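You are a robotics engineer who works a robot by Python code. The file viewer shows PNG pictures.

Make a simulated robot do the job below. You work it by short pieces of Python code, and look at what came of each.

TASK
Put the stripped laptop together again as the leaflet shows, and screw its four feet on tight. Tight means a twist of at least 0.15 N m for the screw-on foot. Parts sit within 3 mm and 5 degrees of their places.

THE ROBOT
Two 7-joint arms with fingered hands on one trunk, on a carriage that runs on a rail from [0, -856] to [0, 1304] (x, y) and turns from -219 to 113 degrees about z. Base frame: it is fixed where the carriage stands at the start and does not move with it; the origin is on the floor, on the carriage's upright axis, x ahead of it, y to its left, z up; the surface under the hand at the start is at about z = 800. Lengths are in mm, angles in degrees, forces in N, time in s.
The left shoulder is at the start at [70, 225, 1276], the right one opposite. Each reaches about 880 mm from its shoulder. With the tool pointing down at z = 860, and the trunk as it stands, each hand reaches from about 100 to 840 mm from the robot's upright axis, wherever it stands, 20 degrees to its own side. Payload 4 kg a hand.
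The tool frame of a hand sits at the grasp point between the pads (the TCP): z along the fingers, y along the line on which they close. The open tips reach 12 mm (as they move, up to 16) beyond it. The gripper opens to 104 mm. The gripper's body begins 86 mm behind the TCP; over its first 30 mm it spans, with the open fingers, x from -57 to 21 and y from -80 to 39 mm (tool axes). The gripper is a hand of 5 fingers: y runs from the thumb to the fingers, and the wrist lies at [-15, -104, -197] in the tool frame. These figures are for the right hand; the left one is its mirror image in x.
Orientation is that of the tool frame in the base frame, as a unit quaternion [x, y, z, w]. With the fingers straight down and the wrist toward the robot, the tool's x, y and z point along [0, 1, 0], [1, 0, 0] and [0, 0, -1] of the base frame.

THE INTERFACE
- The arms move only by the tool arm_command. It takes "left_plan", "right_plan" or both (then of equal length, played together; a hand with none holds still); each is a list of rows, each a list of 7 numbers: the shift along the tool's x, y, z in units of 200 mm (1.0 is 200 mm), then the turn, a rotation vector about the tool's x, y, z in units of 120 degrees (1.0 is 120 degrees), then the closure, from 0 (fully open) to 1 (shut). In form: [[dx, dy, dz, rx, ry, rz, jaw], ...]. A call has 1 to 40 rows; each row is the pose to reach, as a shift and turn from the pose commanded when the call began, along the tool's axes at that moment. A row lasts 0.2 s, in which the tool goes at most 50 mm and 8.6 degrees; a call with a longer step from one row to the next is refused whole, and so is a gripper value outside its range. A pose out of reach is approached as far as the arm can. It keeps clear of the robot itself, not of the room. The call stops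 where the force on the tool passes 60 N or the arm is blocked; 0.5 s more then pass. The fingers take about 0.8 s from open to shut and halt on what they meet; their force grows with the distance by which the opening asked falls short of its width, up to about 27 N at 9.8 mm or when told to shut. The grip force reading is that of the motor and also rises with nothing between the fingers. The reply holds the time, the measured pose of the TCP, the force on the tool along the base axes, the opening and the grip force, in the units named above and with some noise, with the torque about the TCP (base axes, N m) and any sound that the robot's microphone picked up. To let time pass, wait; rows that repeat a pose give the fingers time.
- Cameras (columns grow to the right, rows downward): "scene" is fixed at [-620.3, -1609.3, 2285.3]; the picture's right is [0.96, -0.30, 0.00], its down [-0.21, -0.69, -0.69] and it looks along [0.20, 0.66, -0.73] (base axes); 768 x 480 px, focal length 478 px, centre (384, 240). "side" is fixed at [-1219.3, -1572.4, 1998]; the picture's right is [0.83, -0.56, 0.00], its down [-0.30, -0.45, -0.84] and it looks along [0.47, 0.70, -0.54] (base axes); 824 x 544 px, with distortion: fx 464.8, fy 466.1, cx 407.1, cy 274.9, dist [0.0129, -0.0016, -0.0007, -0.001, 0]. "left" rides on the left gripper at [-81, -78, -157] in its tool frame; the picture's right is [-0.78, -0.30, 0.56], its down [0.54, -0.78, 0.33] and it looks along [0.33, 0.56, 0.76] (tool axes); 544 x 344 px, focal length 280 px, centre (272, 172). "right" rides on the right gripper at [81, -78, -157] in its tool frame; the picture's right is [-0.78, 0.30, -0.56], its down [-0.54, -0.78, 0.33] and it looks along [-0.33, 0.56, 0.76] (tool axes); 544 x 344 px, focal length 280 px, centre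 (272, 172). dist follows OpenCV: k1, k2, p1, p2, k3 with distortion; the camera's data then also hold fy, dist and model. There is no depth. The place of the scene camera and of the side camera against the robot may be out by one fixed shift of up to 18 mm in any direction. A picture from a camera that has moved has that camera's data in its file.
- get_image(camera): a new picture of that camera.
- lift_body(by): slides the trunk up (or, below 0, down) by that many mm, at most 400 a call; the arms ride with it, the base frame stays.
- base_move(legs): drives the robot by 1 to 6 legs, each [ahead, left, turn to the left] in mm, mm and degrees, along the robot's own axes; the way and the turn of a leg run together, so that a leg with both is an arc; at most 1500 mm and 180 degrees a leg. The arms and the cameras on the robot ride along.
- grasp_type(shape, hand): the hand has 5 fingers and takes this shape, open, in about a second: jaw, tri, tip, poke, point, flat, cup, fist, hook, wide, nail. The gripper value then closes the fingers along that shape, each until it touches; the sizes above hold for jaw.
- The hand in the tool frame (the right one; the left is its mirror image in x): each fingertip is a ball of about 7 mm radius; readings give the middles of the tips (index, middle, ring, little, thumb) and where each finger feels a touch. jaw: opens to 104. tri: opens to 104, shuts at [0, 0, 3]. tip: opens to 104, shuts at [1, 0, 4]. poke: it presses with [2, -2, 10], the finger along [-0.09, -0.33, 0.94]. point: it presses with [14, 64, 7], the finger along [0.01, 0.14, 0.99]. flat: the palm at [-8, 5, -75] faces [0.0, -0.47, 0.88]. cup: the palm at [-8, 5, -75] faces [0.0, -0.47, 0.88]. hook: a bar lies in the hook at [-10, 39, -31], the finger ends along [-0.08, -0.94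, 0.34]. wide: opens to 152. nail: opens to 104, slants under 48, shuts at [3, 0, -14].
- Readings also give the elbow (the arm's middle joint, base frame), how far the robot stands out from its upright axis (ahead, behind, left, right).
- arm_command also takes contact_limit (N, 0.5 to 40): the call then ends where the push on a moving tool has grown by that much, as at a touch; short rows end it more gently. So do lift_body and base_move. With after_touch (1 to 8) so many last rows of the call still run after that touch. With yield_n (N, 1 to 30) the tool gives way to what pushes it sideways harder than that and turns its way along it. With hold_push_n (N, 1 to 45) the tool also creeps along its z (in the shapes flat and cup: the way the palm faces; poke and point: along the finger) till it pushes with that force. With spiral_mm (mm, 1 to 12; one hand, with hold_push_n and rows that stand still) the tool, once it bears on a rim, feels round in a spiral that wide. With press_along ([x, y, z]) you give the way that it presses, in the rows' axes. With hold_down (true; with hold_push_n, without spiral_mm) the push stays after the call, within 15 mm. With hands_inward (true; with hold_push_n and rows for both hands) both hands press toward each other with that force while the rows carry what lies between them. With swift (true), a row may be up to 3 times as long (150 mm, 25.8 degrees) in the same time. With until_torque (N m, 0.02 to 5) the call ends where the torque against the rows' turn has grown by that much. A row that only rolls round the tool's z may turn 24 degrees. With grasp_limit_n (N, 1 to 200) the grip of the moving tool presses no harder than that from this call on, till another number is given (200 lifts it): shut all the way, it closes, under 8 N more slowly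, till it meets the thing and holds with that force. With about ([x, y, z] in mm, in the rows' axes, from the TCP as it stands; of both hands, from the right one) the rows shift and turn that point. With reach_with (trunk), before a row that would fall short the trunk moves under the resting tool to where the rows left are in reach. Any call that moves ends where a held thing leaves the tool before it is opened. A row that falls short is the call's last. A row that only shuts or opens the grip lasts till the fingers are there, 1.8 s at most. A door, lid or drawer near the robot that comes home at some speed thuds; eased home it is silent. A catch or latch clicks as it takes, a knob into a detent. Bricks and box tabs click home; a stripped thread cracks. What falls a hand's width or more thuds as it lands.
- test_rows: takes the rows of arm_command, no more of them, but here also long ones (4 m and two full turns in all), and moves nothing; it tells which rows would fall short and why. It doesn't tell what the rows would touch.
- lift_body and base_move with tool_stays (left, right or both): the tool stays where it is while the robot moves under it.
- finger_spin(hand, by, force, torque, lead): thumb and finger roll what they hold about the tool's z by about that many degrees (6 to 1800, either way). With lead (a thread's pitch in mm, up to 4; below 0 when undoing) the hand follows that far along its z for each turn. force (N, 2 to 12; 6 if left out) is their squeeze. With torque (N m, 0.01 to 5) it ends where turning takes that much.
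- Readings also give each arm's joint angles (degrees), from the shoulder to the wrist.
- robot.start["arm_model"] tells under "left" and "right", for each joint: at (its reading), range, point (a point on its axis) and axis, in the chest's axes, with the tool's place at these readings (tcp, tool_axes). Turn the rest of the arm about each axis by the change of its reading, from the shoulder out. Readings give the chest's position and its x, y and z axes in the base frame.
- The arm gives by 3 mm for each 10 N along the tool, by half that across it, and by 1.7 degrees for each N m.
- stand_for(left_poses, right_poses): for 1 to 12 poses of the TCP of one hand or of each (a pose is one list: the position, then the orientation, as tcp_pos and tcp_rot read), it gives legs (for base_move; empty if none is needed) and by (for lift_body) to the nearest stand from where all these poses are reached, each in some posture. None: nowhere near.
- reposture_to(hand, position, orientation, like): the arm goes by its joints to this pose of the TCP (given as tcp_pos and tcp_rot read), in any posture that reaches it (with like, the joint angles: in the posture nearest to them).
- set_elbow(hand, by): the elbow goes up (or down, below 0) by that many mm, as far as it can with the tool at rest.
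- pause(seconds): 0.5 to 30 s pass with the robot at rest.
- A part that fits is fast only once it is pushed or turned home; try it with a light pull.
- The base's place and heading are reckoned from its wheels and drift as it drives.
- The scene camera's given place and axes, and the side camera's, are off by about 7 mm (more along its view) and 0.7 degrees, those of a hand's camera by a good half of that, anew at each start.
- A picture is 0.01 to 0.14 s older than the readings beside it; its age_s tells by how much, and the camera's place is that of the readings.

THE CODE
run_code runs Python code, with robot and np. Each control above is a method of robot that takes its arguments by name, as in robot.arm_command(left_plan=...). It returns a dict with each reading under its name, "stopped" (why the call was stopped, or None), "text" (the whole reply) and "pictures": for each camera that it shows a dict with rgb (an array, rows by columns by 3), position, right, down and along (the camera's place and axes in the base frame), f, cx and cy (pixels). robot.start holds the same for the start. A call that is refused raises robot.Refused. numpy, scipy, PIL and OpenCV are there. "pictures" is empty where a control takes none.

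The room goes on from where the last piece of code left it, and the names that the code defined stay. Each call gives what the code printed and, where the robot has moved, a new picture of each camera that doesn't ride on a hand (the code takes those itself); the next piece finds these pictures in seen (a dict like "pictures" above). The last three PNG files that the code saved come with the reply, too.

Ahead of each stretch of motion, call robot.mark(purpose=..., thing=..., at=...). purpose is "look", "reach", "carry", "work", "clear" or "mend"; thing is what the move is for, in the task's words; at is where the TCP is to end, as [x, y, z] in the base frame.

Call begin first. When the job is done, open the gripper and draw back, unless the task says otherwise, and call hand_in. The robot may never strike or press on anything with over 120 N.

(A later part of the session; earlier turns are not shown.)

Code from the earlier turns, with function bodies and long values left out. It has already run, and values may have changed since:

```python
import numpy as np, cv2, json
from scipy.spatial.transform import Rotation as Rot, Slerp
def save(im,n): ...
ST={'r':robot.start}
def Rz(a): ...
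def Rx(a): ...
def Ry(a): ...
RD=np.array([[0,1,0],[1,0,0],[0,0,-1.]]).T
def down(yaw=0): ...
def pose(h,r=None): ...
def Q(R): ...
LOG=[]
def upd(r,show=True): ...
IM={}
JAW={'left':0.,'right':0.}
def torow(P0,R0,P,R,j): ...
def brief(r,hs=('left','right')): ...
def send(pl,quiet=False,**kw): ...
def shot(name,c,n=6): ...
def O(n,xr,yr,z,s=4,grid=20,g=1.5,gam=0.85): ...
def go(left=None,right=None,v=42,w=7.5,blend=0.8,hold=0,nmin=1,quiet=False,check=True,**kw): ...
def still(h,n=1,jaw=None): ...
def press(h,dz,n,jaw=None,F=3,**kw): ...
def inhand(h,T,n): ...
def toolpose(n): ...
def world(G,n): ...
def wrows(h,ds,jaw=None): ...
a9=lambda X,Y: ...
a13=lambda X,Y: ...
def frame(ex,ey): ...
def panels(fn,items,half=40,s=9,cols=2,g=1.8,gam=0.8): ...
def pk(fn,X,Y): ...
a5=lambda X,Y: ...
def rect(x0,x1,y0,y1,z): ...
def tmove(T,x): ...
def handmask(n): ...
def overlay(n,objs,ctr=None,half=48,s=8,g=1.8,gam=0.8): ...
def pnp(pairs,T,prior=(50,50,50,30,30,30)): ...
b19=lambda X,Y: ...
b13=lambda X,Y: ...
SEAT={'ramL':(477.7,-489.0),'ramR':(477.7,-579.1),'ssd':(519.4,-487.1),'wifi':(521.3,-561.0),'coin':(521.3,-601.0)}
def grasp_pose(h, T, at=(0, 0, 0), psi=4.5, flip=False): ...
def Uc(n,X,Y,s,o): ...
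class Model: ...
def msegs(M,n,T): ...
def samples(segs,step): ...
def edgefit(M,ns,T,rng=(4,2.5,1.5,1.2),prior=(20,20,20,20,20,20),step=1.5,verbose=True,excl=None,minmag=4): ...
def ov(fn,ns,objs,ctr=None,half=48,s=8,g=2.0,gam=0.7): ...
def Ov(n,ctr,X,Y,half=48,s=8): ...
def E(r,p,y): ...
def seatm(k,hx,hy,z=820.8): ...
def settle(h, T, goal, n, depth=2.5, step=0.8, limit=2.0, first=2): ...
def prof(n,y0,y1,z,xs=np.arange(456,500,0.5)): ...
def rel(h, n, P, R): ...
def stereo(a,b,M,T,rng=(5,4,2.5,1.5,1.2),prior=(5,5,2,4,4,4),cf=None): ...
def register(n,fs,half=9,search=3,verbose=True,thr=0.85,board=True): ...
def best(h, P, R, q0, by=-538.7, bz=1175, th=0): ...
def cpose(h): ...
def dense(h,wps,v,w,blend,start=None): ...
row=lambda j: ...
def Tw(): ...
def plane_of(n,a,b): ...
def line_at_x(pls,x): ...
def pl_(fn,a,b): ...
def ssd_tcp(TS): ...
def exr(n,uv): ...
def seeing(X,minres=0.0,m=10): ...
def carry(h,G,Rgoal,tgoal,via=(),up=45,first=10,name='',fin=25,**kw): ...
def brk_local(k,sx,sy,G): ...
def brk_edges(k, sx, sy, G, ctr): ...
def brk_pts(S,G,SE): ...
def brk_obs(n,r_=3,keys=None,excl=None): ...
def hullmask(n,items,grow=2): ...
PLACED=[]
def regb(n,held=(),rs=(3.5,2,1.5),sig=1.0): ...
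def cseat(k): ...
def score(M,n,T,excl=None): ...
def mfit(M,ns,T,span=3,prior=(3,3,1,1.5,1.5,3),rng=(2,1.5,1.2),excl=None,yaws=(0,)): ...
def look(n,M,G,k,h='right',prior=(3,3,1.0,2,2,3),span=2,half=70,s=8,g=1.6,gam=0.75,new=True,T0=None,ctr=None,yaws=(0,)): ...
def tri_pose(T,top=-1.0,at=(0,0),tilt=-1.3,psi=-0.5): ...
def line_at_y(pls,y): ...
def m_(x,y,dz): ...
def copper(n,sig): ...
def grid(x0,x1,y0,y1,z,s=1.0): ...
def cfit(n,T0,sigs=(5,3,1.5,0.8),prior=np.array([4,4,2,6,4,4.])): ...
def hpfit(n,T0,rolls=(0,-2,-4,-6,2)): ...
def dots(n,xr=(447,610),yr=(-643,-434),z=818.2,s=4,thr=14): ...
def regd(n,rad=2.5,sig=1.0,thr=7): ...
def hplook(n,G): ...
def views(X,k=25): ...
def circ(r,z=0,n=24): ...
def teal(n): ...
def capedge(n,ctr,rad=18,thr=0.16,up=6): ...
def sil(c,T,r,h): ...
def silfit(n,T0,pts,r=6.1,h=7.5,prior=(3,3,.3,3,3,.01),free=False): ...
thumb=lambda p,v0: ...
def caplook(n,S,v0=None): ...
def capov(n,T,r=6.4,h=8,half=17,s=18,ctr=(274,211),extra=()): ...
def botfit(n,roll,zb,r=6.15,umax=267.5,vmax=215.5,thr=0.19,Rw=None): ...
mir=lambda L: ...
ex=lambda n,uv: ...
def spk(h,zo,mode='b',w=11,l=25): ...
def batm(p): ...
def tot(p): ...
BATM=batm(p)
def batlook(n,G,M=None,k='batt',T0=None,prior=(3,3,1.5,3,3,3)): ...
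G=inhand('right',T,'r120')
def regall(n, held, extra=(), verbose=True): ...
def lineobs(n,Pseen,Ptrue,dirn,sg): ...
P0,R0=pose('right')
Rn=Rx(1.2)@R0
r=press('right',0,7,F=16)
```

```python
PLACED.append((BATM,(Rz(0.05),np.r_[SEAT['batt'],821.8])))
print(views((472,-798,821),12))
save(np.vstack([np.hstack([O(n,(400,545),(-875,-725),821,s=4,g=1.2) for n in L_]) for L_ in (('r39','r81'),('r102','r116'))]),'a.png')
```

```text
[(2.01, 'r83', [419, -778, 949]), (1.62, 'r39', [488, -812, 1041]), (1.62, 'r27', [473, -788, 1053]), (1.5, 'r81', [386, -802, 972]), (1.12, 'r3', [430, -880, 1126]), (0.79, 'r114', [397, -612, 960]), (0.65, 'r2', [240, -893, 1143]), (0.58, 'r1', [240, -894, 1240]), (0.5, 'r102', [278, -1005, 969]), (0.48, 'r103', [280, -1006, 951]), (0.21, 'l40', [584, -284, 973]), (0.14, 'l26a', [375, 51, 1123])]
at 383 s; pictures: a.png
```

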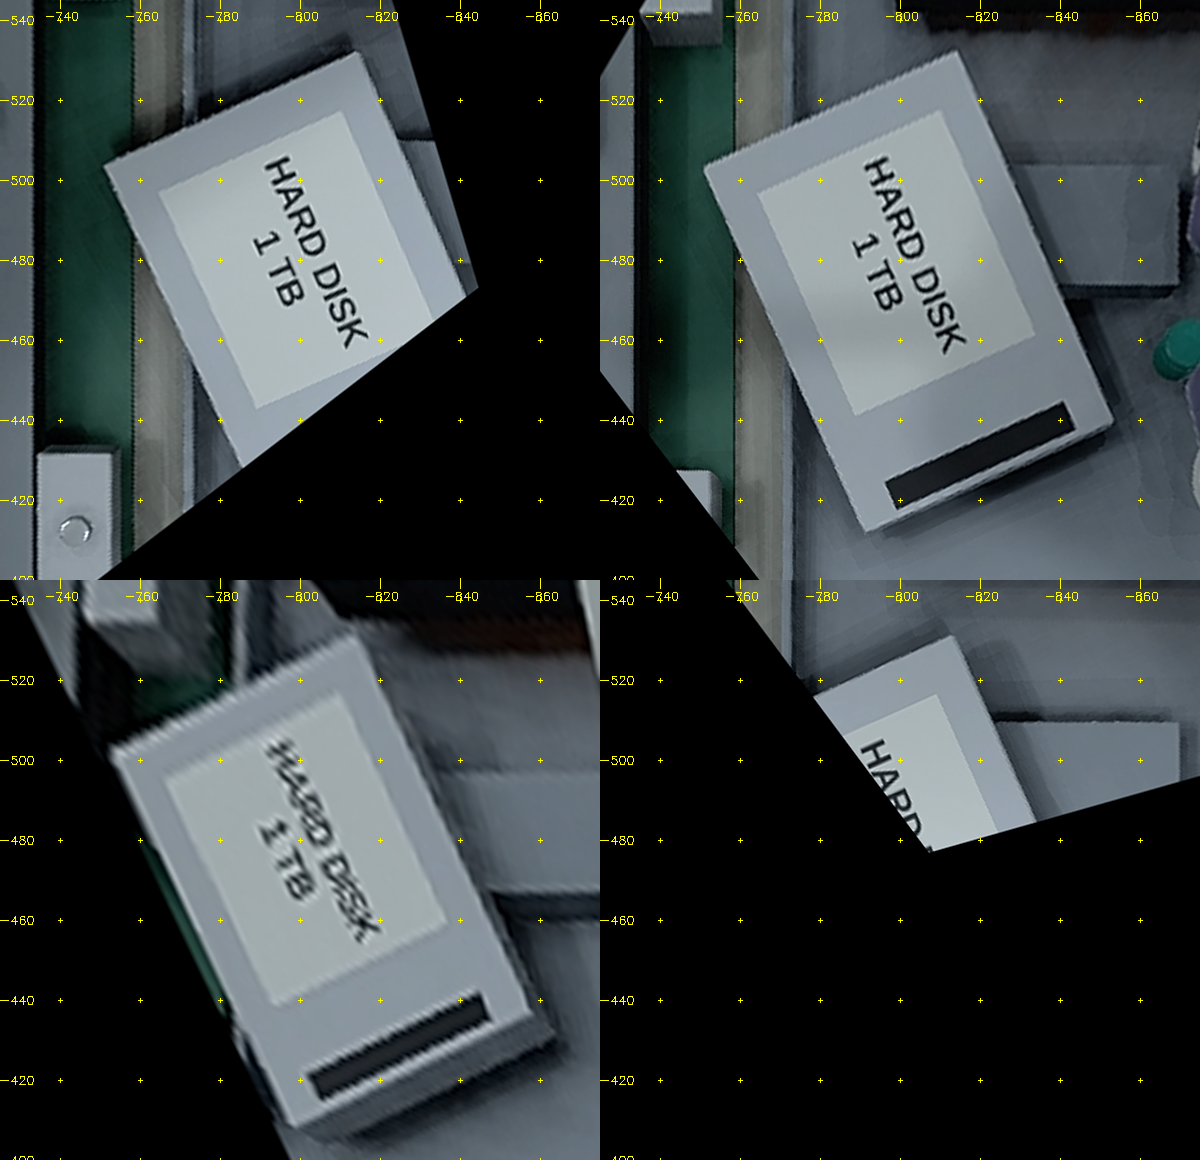

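```python
def hdm(p):
    lw,l0,l1,sw,s0,s1,h,zs=p
    return Model(boxes=[(-35,35,-50,50,-h,0,'b'),(-lw,lw,l0,l1,0,zs,'t'),(-sw,sw,s0,s1,0,zs,'t')])
p=np.array([25,-20,40,24.3,-47.5,-40.5,8,0.3])
TH=(Rz(-66.7)@Rx(2.5),np.array([472.3,-802.3,820.0]))
NS=['r81','r83','r39','r102','r3','r116']
def tot(p,T0):
    M=hdm(p); T_=edgefit(M,NS,T0,rng=(3,2,1.3),prior=(3,3,3,4,4,3),verbose=False); 
    Ts=[edgefit(M,[n],T_,rng=(2,1.3),prior=(1.5,1.5,1.0,.4,.4,.4),verbose=False) for n in NS]
    return sum(score(M,n,t_) for n,t_ in zip(NS,Ts)),T_
b,TH=tot(p,TH)
for it in range(2):
    for k,st in enumerate([.4,.4,.4,.4,.4,.4,.7,.3]):
        for sg in (1,-1):
            while True:
                q=p.copy(); q[k]+=sg*st/(1+it); s,T_=tot(q,TH)
                if s>b+1e-3: p,b,TH=q,s,T_
                else: break
print(p,b,TH[1],Rot.from_matrix(TH[0]).as_euler('xyz',degrees=True)); HD=hdm(p); PH=p
for sx,sy in ((-1,1),(1,1),(1,-1),(-1,-1)): print(sx,sy,TH[0]@[35*sx,50*sy,0]+TH[1])
save(np.hstack([overlay(n,[(msegs(HD,n,TH),TH)],TH[1],hf,s,1.3,0.8) for n,hf,s in (('r81',120,3),('r102',60,6))]),'a.png')
save(np.hstack([O('r81',(400,545),(-875,-745),809,s=5,g=1.3,grid=10),O('r39',(400,545),(-875,-745),809,s=5,g=1.3,grid=10)]),'b.png')
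```

```text
[ 25.2  -20.4   38.2   24.9  -47.5  -40.5    5.9    0.45] 52.702602 [ 472.3  -802.54  818.72] [  2.39  -1.54 -66.18]
-1 1 [ 503.85 -750.31  819.87]
1 1 [ 532.11 -814.32  821.74]
1 -1 [ 440.75 -854.77  817.57]
-1 -1 [ 412.49 -790.76  815.7 ]
at 383 s; pictures: a.png, b.png
```

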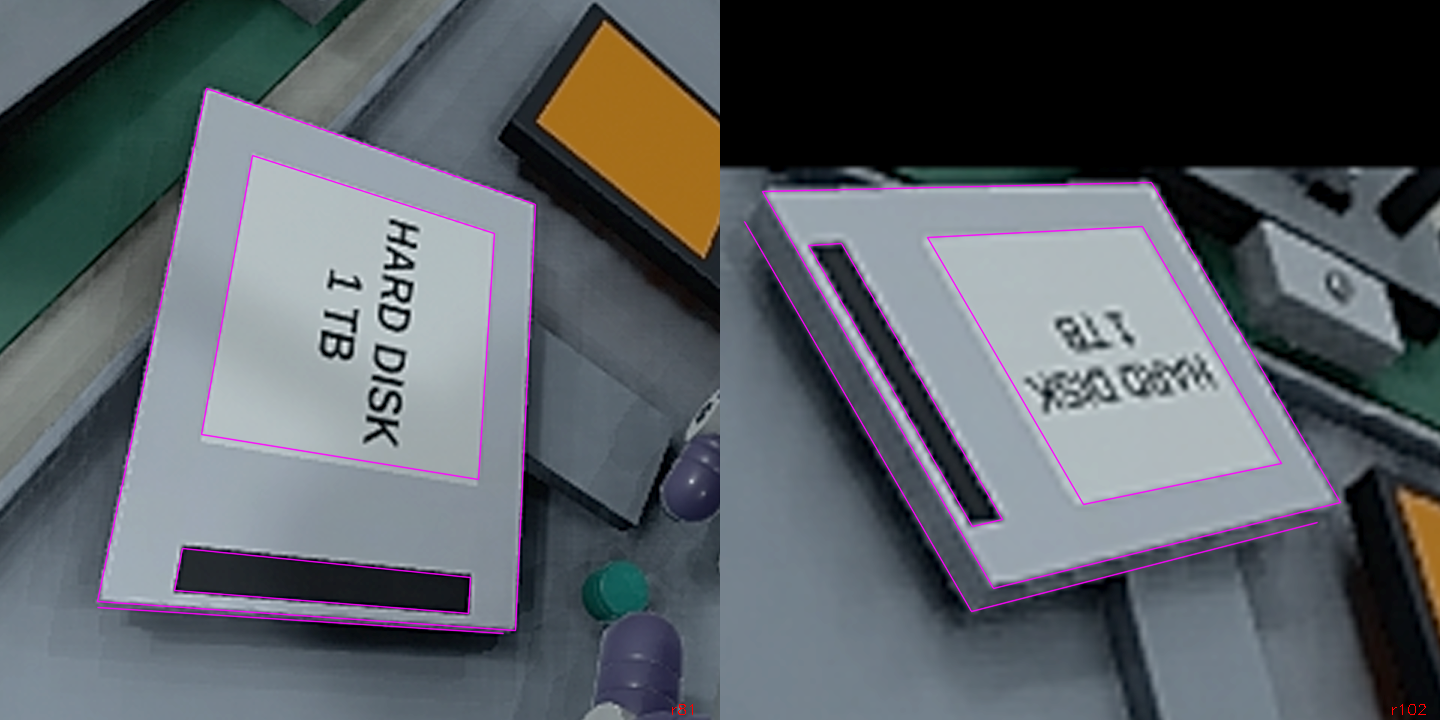

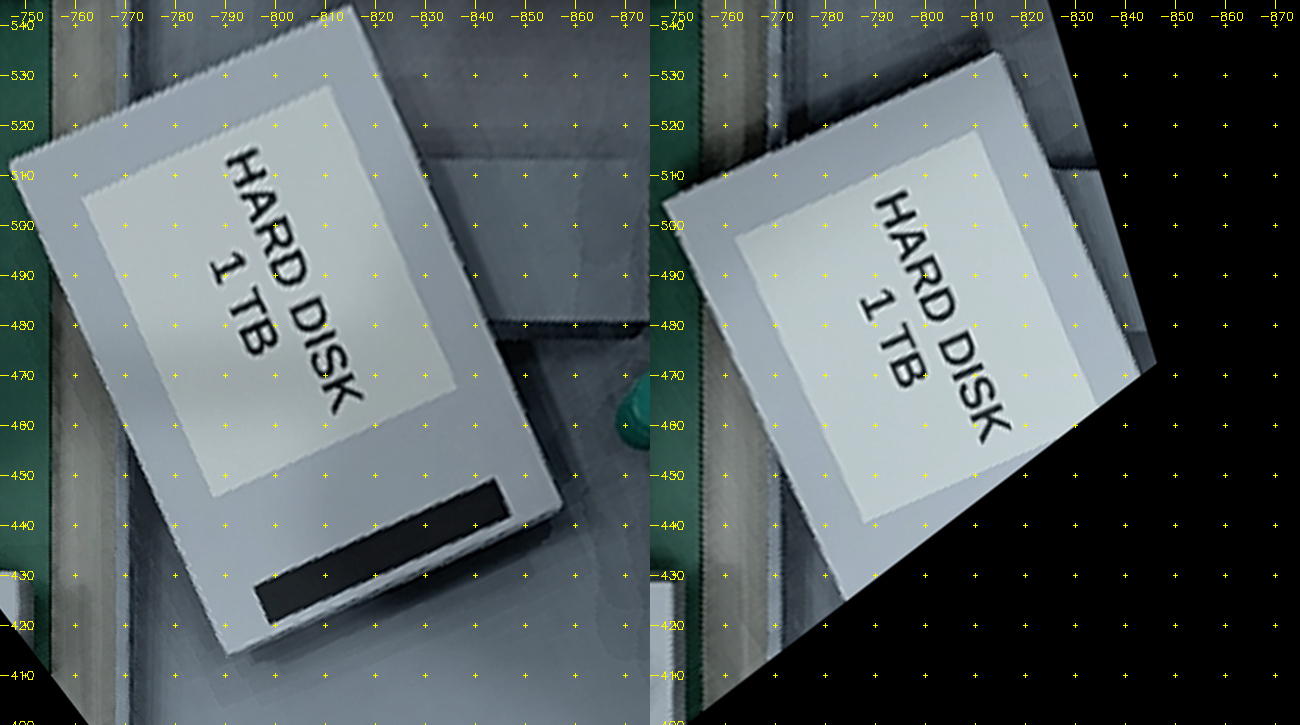

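```python
PH[6]=7.0; PH[1]=-21.6; HD=hdm(PH)
q0=np.array(ST['r']['right_joint angles'])
print(best('right',(472,-803,818),down(23.8),q0,bz=1179),best('right',(408,-430,826),down(90),np.array([50,0,-60,100,40,-60,0]),bz=1179))
Rt=TH[0]@Rz(90)@RD; Pt=TH[1]+TH[0]@[4,0,0]
P0,R0=cpose('right'); Pm,_=pose('right'); sl=Slerp([0,1],Rot.from_matrix([R0,Rt]))
robot.mark(purpose='reach',thing='hard disk',at=Pt.tolist())
r=go(right=[(Pm+[0,0,3],R0,JAW['right'],6),(Pm+[2,-5,28],R0,0.7,25),(np.array([450,-720,868.]),sl(0.7).as_matrix(),0.2),(Pt+[0,0,36],Rt,0.0)],quiet=True)
r=robot.grasp_type(shape='wide',hand='right'); upd(r,False); JAW['right']=0; brief(r,['right']); print(r['right_fingertips'])
shot('r126','right',6); print(toolpose('r126')[0])
T=mfit(HD,['r126'],TH,span=3,prior=(3,3,2,2,2,2))
ov('a',['r126'],[(HD,T)],half=130,s=4,g=1.3,ctr=(240,210))
```

```text
(24, 0.0, [53, 72, -79, 120, 45, -43, 38]) (39, 0.0, [51, 16, -73, 101, 63, -65, -15])
t=386.7 stopped=None
 right [ 473.4 -807.8  855.9] yaw 24.0 tilt 2.6 F [-0.5, -0.6, 0.0] T [0.0, 0.01, 0.0] gap 149.1 grip 0.0 q [52, 75, -73, 124, 47, -46, 37]
[[6.0, 79.7, -11.8], [-11.8, 80.8, -12.6], [-28.2, 76.6, -12.8], [-46.8, 72.7, -31.0], [-0.8, -82.5, -13.6]]
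[ 473.21 -806.88  856.74]
mfit [np.float32(8.2), np.float32(8.2), np.float32(8.2), np.float32(8.2)] t [ 472.06 -802.13  818.65] rpy [  2.58  -1.21 -65.94]
at 387 s; pictures: scene, side, a.png
```

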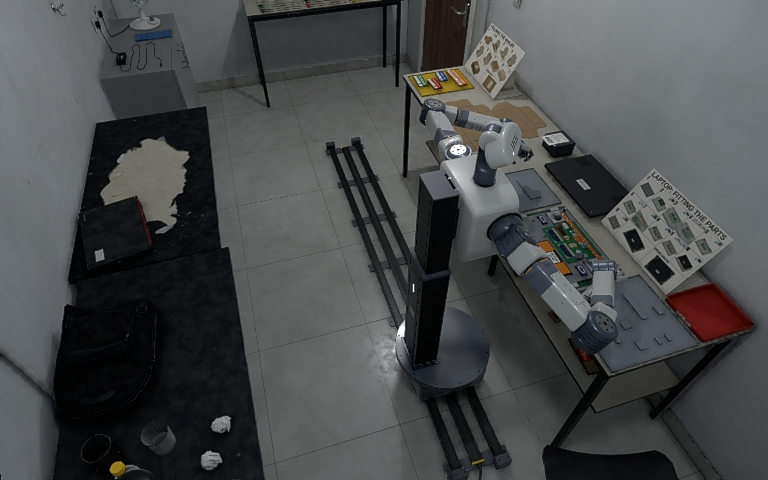

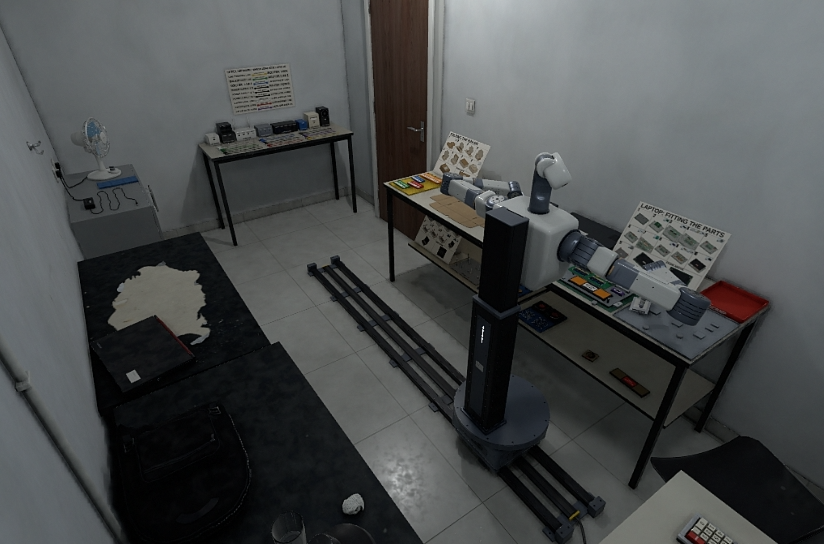

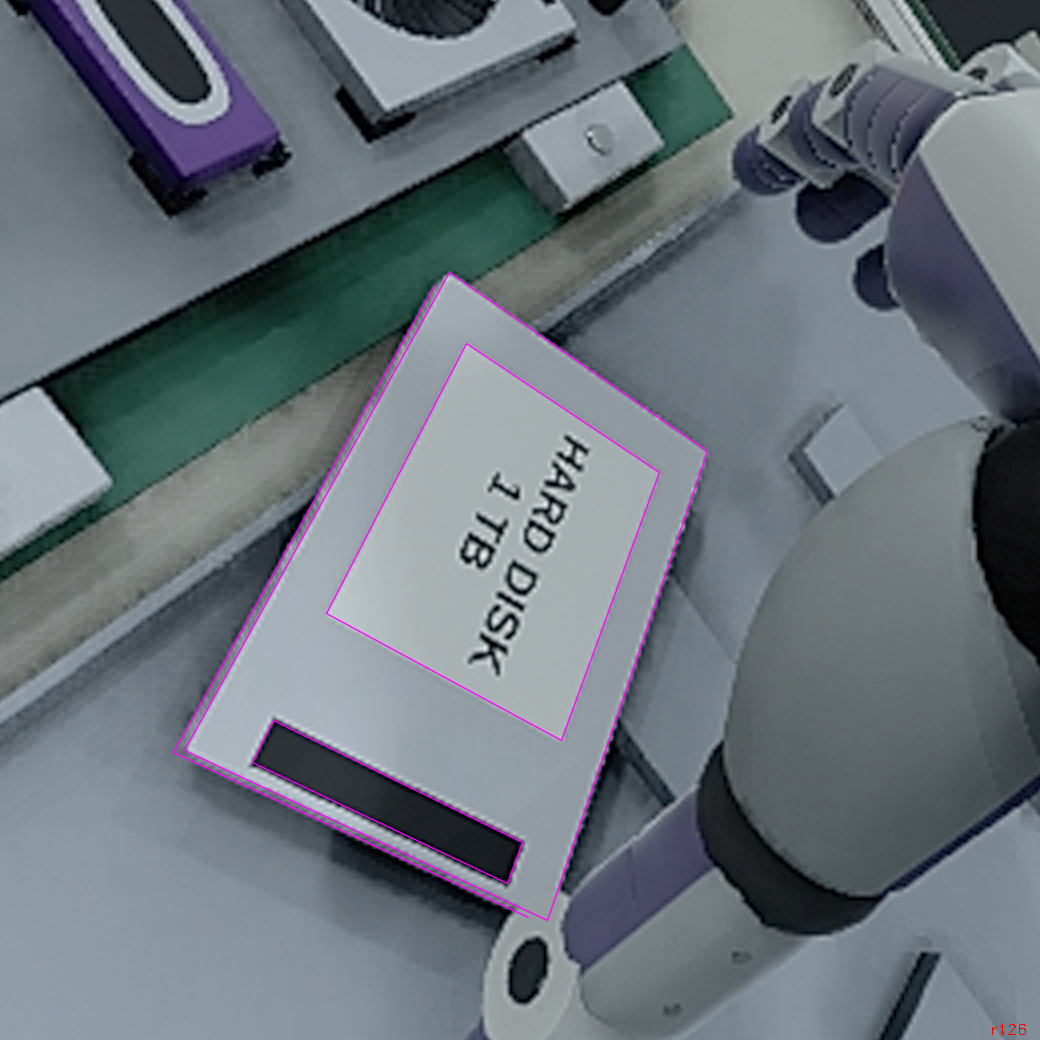

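```python
TH=T
Rt=TH[0]@Rz(90)@RD; Pt=TH[1]+TH[0]@[4.5,0,0]; Pg,Rg=rel('right','r126',Pt,Rt)
r=go(right=[(Pg+[0,0,15],Rg,0.275,10)],hold=2); print(r['right_fingertips'])
```

```text
t=388.6 stopped=None
 right [ 473.6 -806.   831.6] yaw 23.8 tilt 2.8 F [-0.3, 0.0, -0.8] T [0.01, -0.01, -0.01] gap 110.7 grip 0.1 q [49, 74, -74, 122, 43, -43, 39]
  | left_mean force: [0.04, 0.07, 0.01]
  | right_mean force: [0.18, -0.22, 0.16]
  | right joints allow a turn about the tool's z of: [130.0, -200.0]
[[5.4, 58.7, 1.4], [-11.1, 60.9, 2.4], [-26.8, 62.9, -1.9], [-43.1, 59.7, -20.8], [-0.4, -59.8, 2.1]]
at 389 s; pictures: scene, side
```

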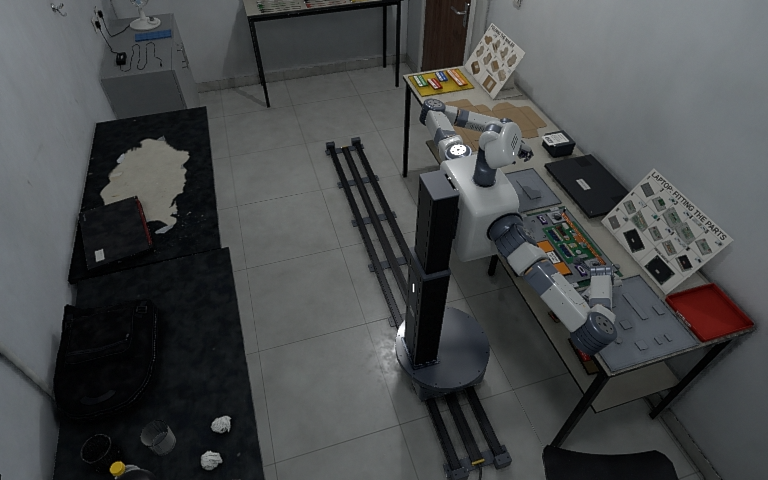

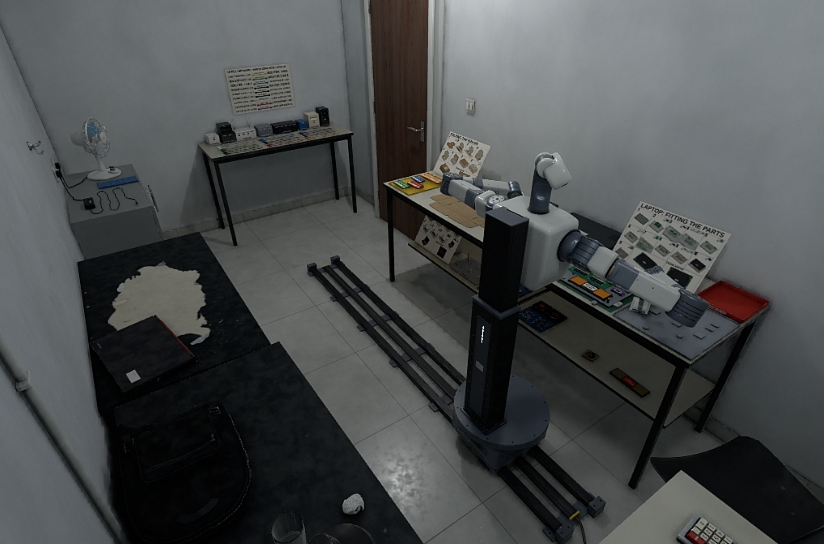

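```python
Rt=TH[0]@Rz(90)@RD@Ry(2.5); print(Rt@[-27,0,0]-(TH[0]@Rz(90)@RD)@[-27,0,0])
Pt=TH[1]+TH[0]@[4.5,0,0]-Rt@np.array([0,-0.5,-1.2]); Pg,Rg=rel('right','r126',Pt,Rt)
```

```text
[ 0.05  0.02 -1.18]
at 389 s; pictures: none, as the robot has not moved
```

```python
P0,R0=pose('right')
rows=[torow(P0,R0,Pg+[0,0,z],Rg,0.225) for z in (14,10,6,3,1,0,0)]
r=send({'right_plan':rows},contact_limit=2.5); print(r.get('right_touch'),r['right_fingertips'])
shot('r127','right',5); T=mfit(HD,['r127'],TH,span=2,prior=(3,3,1,1,1,2)); G=inhand('right',T,'r127'); print(G[1])
ov('a',['r127'],[(HD,T)],half=140,s=3,g=1.3,ctr=(260,200))
```

```text
t=390.3 stopped=stopped in row 2 (right hand): the force on the tool changed by as much as was asked; the commanded pose now lies on the row's line, as far along as the tool got
 right [ 476.7 -806.1  812.3] yaw 24.1 tilt 3.7 F [-0.2, 0.1, 1.8] T [-0.01, 0.04, 0.01] gap 115.6 grip 0.0 q [47, 74, -74, 119, 44, -37, 38]
  | right_touch: [-, -, -, -, [-0.7, -66.4, 5.5]]
  | right joints allow a turn about the tool's z of: [140.0, -10.0]
  | stopped in row 2 (right hand): the force on the tool changed by as much as was asked; the commanded pose now lies on the row's line, as far along as the tool got
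[None, None, None, None, [-0.7, -66.4, 5.5]] [[6.1, 65.7, -1.0], [-10.7, 65.9, 0.9], [-28.5, 66.4, -3.6], [-42.9, 62.1, -21.8], [-0.3, -66.6, -1.9]]
mfit [np.float32(7.42), np.float32(7.42), np.float32(7.42), np.float32(6.35)] t [ 472.46 -801.81  818.31] rpy [  2.8   -1.06 -65.88]
[ 4.77 -1.5  -4.56]
at 390 s; pictures: scene, side, a.png
```

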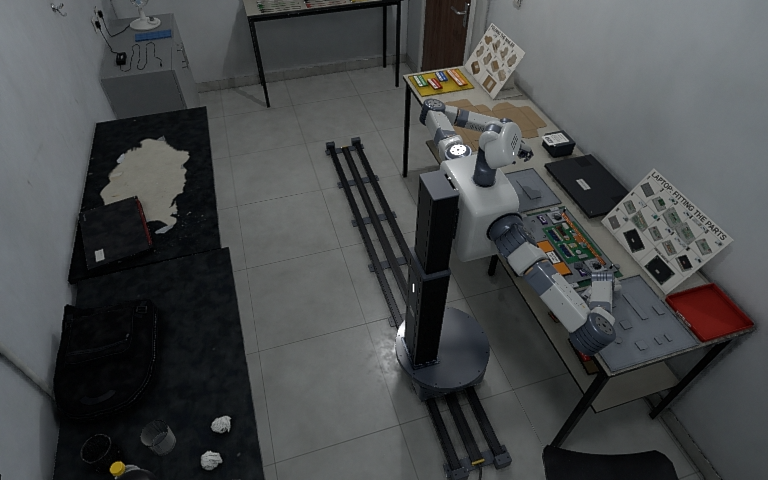

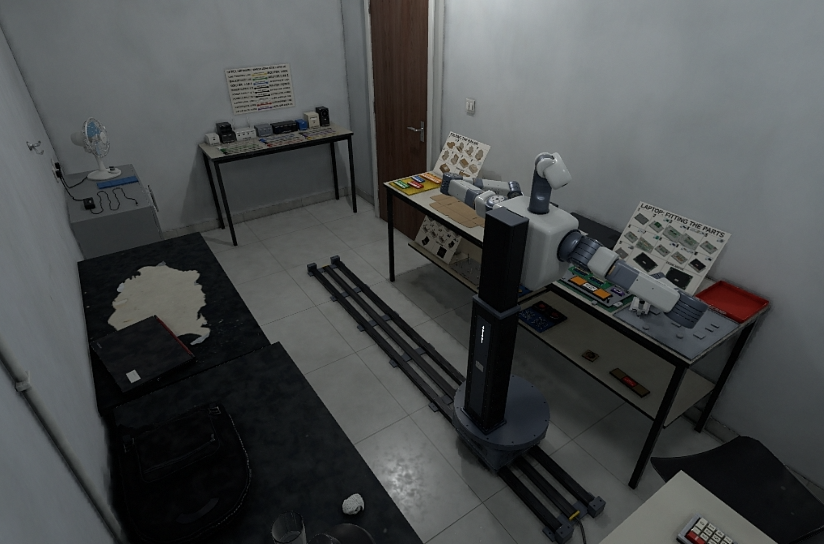

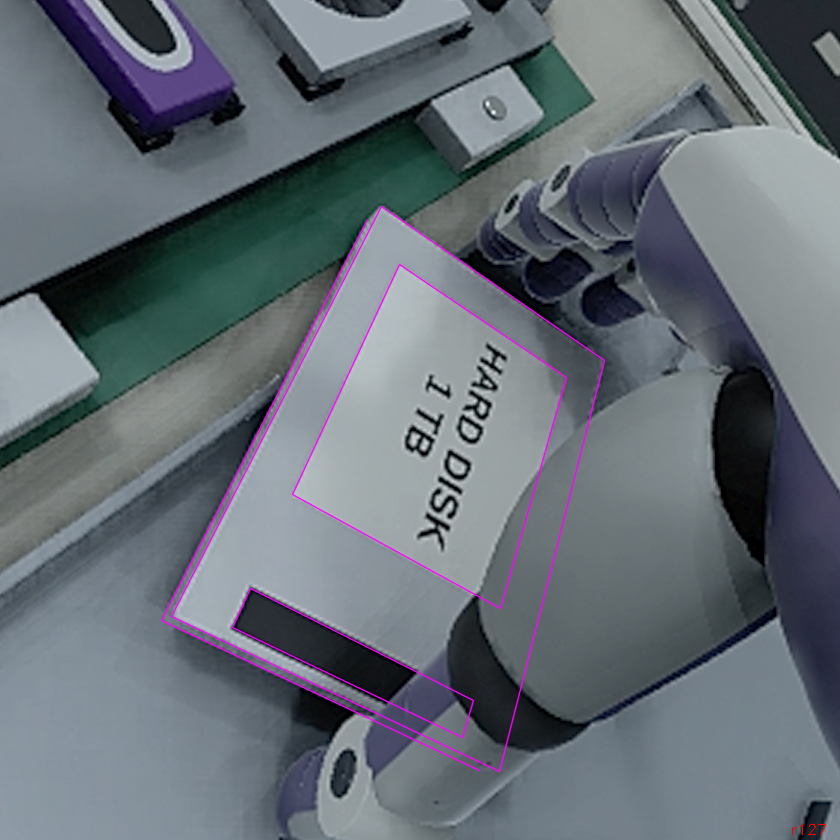

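```python
P0,R0=pose('right'); d=R0@[0.3,-1.0,0]
r=send(wrows('right',[d+[0,0,2.2],d+[0,0,3.7],d+[0,0,3.7],d+[0,0,3.7]],jaw=[0.265,0.30,1.0,1.0]),grasp_limit_n=12); print(r.get('right_touch'),r['right_fingertips'])
if r['right_grasp_force']<8: r=send(still('right',2)); print(r.get('right_touch'))
shot('r128','right',5); T=mfit(HD,['r128'],T,span=2,prior=(3,3,1,3,3,3),yaws=(-2,0,2)); G=inhand('right',T,'r128'); print(G[1])
ov('a',['r128'],[(HD,T)],half=140,s=3,g=1.3,ctr=(260,200))
```

```text
t=391.9 stopped=None
 right [ 474.6 -806.3  815.9] yaw 24.0 tilt 4.3 F [0.5, 0.0, -0.4] T [0.02, 0.01, 0.01] gap 101.6 grip 5.8 q [47, 74, -74, 120, 44, -37, 38]
  | left_mean force: [0.62, -0.03, 0.19]
  | right_mean force: [0.42, -0.32, 0.13]
  | right_touch: [-, [-9.9, 43.7, 3.0], [-27.4, 41.5, -0.6], -, [-0.6, -57.4, -3.2]]
  | right joints allow a turn about the tool's z of: [130.0, -10.0]
[None, [-9.9, 43.7, 3.0], [-27.4, 41.5, -0.6], None, [-0.6, -57.4, -3.2]] [[6.1, 59.8, 1.8], [-10.6, 49.4, 4.2], [-28.0, 48.0, 0.3], [-43.1, 54.9, -17.5], [0.9, -63.9, -0.3]]
t=392.9 stopped=None
 right [ 475.8 -805.5  816.6] yaw 24.1 tilt 4.2 F [-0.1, 0.7, 1.9] T [0.01, 0.01, 0.03] gap 97.4 grip 12.3 q [47, 74, -74, 120, 44, -37, 38]
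  | left_mean force: [-0.11, -0.04, 0.14]
  | right_mean force: [-0.11, -0.15, 1.51]
  | right_touch: [[5.5, 45.9, 0.8], [-11.9, 45.0, 3.4], [-27.8, 44.8, 0.4], -, [0.6, -53.7, -0.9]]
  | right joints allow a turn about the tool's z of: [130.0, -10.0]
[[5.5, 45.9, 0.8], [-11.9, 45.0, 3.4], [-27.8, 44.8, 0.4], None, [0.6, -53.7, -0.9]]
mfit [np.float32(7.58), np.float32(7.57), np.float32(7.57), np.float32(7.57)] t [ 470.28 -800.92  818.18] rpy [  4.27  -0.41 -70.71]
[ 5.42 -3.27  0.7 ]
at 393 s; pictures: scene, side, a.png
```

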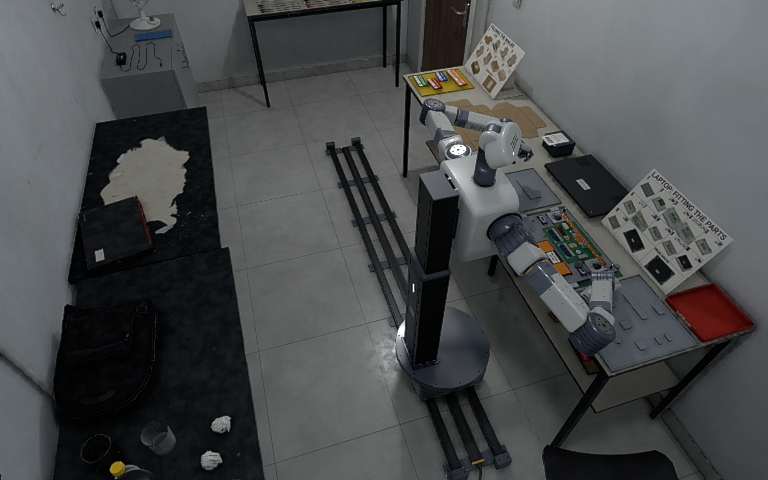

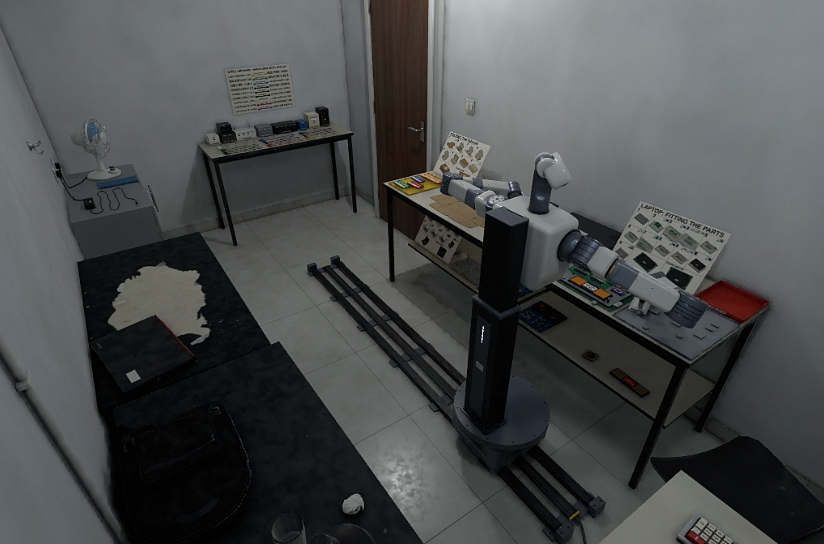

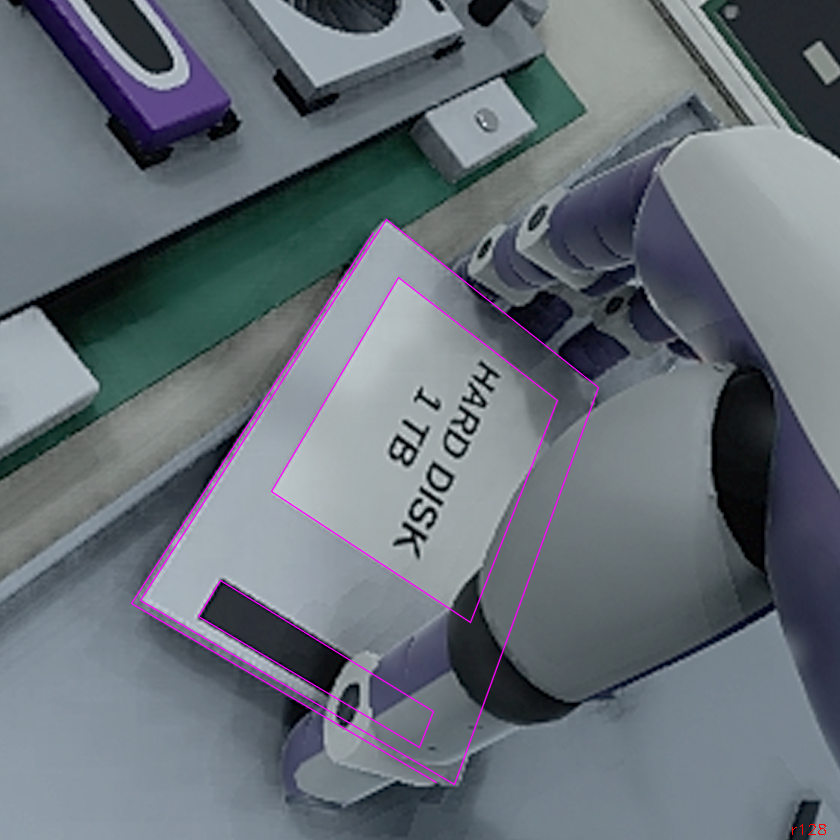

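```python
import inspect
shot('r129','right',6)
from PIL import Image
Image.fromarray(IM['r129']['rgb'].astype(np.uint8)).resize((1632,1032),Image.LANCZOS).save('a.png')
print(ST['r']['text'])
```

```text
clock: 392.9
left_tcp_pos: [489.5, -110.5, 915.2]
left_tcp_rot: [0.709, 0.705, 0.002, 0.002]
left_wrist_force: [-0.2, 0.7, 0.3]
left_mean force: [-0.11, -0.04, 0.14]
left_torque: [-0.02, 0.01, 0.02]
left_finger_gap: 40.5
left_grasp_force: 0.1
left_shape: nail
left_fingertips: [[-1.3, 26.7, -12.9], [8.5, -4.4, -47.8], [24.8, -6.5, -55.5], [36.0, -8.4, -62.3], [-0.8, -28.9, -15.4]]
left_joint angles: [100.4, 89.0, -111.9, 115.0, 63.9, -47.1, 36.1]
left_elbow: [95.1, 26.6, 1171.4]
right_tcp_pos: [475.8, -805.5, 816.6]
right_tcp_rot: [0.543, 0.839, 0.037, 0.002]
right_wrist_force: [-0.1, 0.7, 1.9]
right_mean force: [-0.11, -0.15, 1.51]
right_torque: [0.01, 0.01, 0.03]
right_finger_gap: 97.4
right_grasp_force: 12.3
right_shape: wide
right_fingertips: [[6.0, 53.3, 4.7], [-11.1, 49.6, 3.6], [-28.0, 48.9, -0.4], [-42.7, 58.6, -20.9], [0.6, -60.5, 0.3]]
right_touch: [[5.5, 45.9, 0.8], [-11.9, 45.0, 3.4], [-27.8, 44.8, 0.4], -, [0.6, -53.7, -0.9]]
right_joint angles: [47.1, 74.1, -74.1, 119.6, 44.5, -37.0, 37.6]
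right_elbow: [157.0, -1086.5, 1105.1]
right joints allow a turn about the tool's z of: [130.0, -10.0]
trunk travel left (down, up): [-671.0, 269.0]
robot x, y, heading: [1.9, -538.1, 0.1]
stands out: [558.0, 228.0, 2063.0, 618.0]
chest position: [-0.3, -539.2, 1175.9]
chest axes: [[1.0, 0.0029, 0.0001], [-0.0029, 1.0, -0.0002], [-0.0001, 0.0002, 1.0]]
at 393 s; pictures: a.png
```

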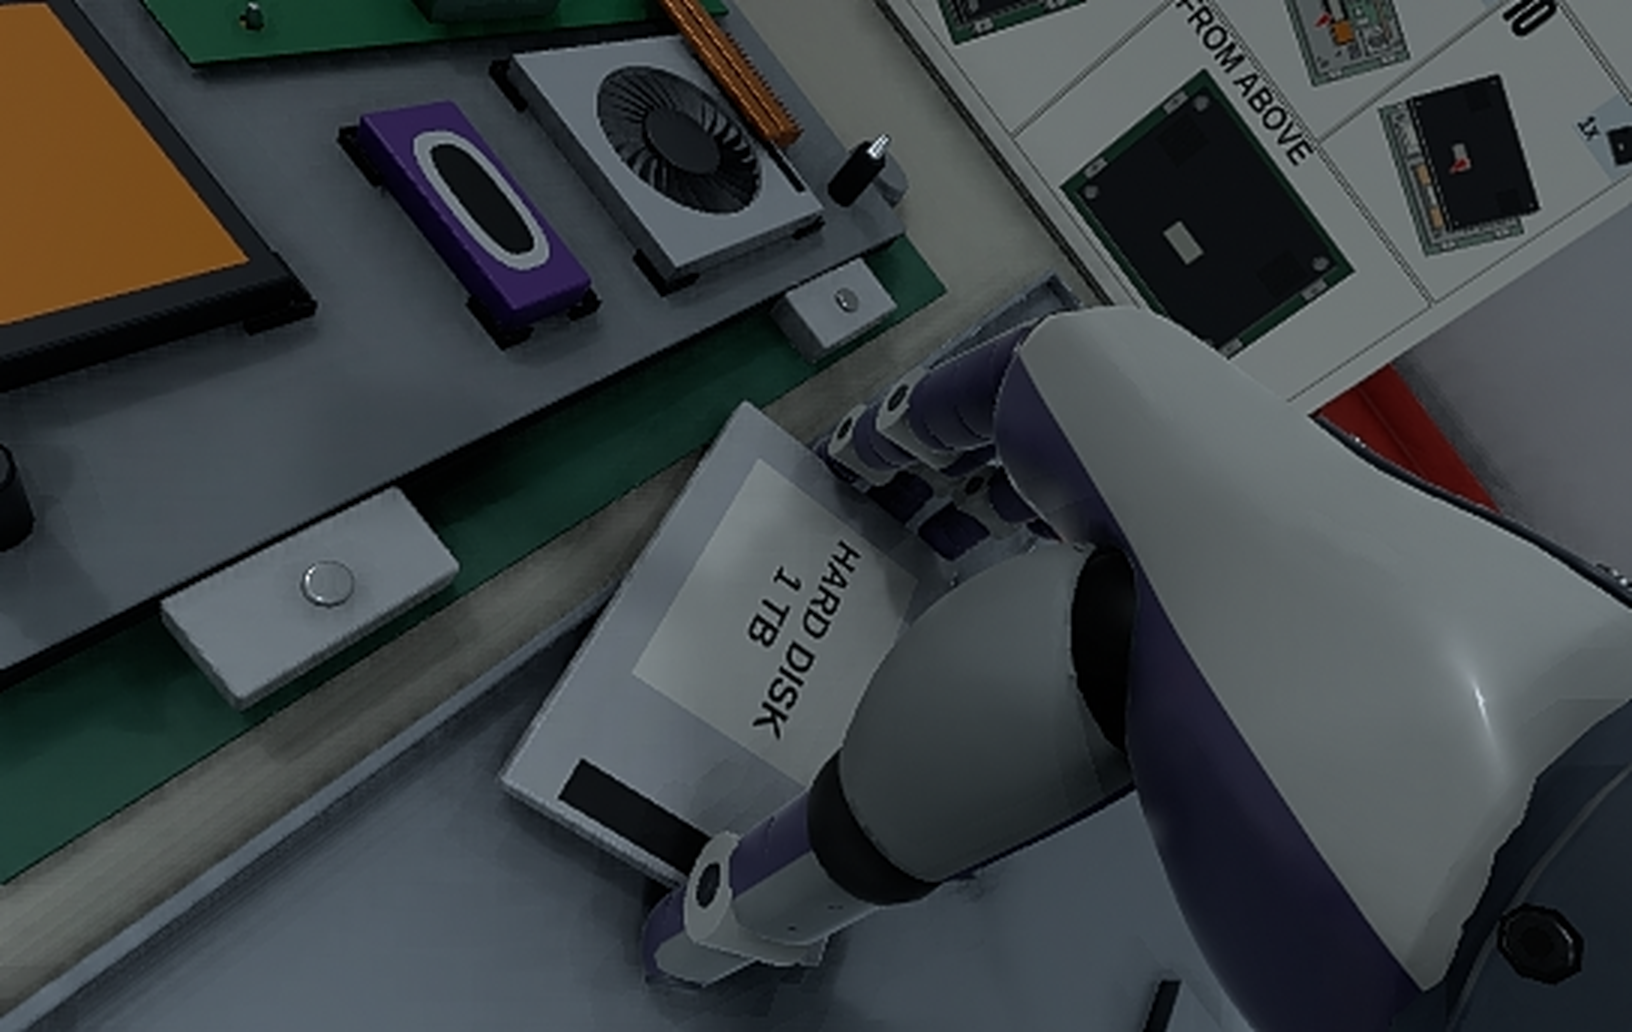

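```python
P,R=pose('right'); r=ST['r']
for t in r['right_fingertips']: print('tip',(P+R@np.array(t)).round(1))
for t in r['right_touch']:
    if t is not None and not isinstance(t,str): print('touch',(P+R@np.array(t)).round(1))
print(R.round(3))
print(HD.boxes if hasattr(HD,'boxes') else dir(HD))
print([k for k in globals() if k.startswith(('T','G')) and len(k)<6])
for L in LOG[-6:]: print(L['clock'],L['right_tcp_pos'],L['right_wrist_force'],L['right_finger_gap'],L['right_fingertips'],L.get('right_touch'))
```

```text
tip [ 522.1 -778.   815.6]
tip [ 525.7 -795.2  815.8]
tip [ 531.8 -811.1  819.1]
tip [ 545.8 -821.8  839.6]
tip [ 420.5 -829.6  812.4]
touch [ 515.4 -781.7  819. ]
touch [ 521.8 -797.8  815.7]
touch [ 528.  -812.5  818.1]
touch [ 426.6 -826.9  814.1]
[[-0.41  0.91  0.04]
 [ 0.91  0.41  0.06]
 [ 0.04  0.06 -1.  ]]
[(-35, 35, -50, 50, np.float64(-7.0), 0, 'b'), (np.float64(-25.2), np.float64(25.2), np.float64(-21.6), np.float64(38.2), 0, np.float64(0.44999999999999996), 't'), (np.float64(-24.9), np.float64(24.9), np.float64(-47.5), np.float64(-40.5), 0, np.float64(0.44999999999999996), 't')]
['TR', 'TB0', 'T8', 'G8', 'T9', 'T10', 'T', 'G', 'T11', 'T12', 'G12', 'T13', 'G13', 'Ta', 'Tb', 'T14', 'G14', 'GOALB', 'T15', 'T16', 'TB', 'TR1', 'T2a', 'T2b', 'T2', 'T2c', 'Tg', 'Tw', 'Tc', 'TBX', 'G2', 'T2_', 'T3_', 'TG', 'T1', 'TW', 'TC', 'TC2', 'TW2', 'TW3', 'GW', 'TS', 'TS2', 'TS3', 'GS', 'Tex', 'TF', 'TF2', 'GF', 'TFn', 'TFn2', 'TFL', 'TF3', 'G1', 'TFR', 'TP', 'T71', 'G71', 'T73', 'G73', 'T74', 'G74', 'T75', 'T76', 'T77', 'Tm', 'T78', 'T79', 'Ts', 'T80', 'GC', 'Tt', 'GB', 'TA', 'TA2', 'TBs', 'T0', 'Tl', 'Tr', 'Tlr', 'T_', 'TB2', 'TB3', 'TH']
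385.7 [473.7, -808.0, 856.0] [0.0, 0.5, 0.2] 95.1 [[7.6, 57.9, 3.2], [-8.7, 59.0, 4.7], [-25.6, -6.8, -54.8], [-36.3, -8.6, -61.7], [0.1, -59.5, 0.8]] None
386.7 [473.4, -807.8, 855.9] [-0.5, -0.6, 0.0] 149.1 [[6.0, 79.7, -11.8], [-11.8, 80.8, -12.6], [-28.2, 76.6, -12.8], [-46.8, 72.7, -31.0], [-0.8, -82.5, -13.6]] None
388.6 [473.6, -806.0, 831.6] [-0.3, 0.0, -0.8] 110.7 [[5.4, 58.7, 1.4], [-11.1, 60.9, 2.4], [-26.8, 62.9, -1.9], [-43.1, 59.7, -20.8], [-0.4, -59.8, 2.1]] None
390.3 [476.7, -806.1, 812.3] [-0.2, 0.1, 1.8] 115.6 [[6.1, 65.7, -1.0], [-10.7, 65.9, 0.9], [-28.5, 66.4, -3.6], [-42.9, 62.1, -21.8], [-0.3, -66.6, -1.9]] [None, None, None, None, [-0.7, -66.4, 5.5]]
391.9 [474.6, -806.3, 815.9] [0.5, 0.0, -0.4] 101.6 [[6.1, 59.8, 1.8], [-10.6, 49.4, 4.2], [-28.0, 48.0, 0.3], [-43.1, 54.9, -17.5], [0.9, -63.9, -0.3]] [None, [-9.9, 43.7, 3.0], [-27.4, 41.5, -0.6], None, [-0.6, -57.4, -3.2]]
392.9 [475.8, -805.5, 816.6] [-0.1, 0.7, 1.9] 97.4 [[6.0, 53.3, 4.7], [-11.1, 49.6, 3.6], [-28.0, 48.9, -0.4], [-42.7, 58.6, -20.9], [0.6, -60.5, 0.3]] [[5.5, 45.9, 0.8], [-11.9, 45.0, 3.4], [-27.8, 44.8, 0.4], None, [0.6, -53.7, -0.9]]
at 393 s; pictures: none, as the robot has not moved
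```

```python
print(TH[1], Rot.from_matrix(TH[0]).as_euler('xyz',degrees=True)); print(G[1], Rot.from_matrix(G[0]).as_euler('xyz',degrees=True))
P,R=cpose('right')
robot.mark(purpose='carry',thing='hard disk',at=(P+[0,0,14]).tolist())
r=go(right=[(P+[0,0,14],R,1.0,6)],hold=2)
print(r['right_touch'],r['right_fingertips'],r.get('right_mean force'))
shot('r130','right',6)
T130=mfit(HD,['r130'],world(G,'r130'),span=1,prior=(3,3,2,4,4,4)); G130=inhand('right',T130,'r130')
print(G130[1],Rot.from_matrix(G130[0]).as_euler('xyz',degrees=True))
ov('a',['r130'],[(HD,T130)],ctr=T130[1],half=100,s=6)
```

```text
[ 472.06 -802.13  818.65] [  2.58  -1.21 -65.94]
[ 5.42 -3.27  0.7 ] [-179.24    2.78 -175.2 ]
t=394.3 stopped=None
 right [ 475.7 -804.3  831.3] yaw 24.0 tilt 4.2 F [-1.2, -0.2, -0.7] T [0.0, 0.01, 0.01] gap 97.7 grip 11.9 q [48, 75, -73, 121, 46, -38, 37]
  | left_mean force: [-0.33, 0.17, -0.02]
  | right_mean force: [-0.12, -0.24, -0.55]
  | right_touch: [[5.6, 47.2, -0.3], [-11.5, 44.7, 3.9], [-28.2, 43.5, 0.0], -, [0.0, -53.7, -1.6]]
  | right joints allow a turn about the tool's z of: [130.0, -200.0]
[[5.6, 47.2, -0.3], [-11.5, 44.7, 3.9], [-28.2, 43.5, 0.0], None, [0.0, -53.7, -1.6]] [[5.9, 52.6, 4.3], [-11.1, 49.6, 3.6], [-28.0, 48.9, -0.4], [-42.7, 58.6, -20.9], [-0.1, -59.9, 0.8]] [-0.12, -0.24, -0.55]
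mfit [np.float32(7.42), np.float32(7.42), np.float32(7.42), np.float32(7.41)] t [ 469.48 -801.52  831.29] rpy [  4.26  -0.81 -70.65]
[ 5.19 -3.16  0.74] [-179.12    3.15 -175.31]
at 394 s; pictures: scene, side, a.png
```

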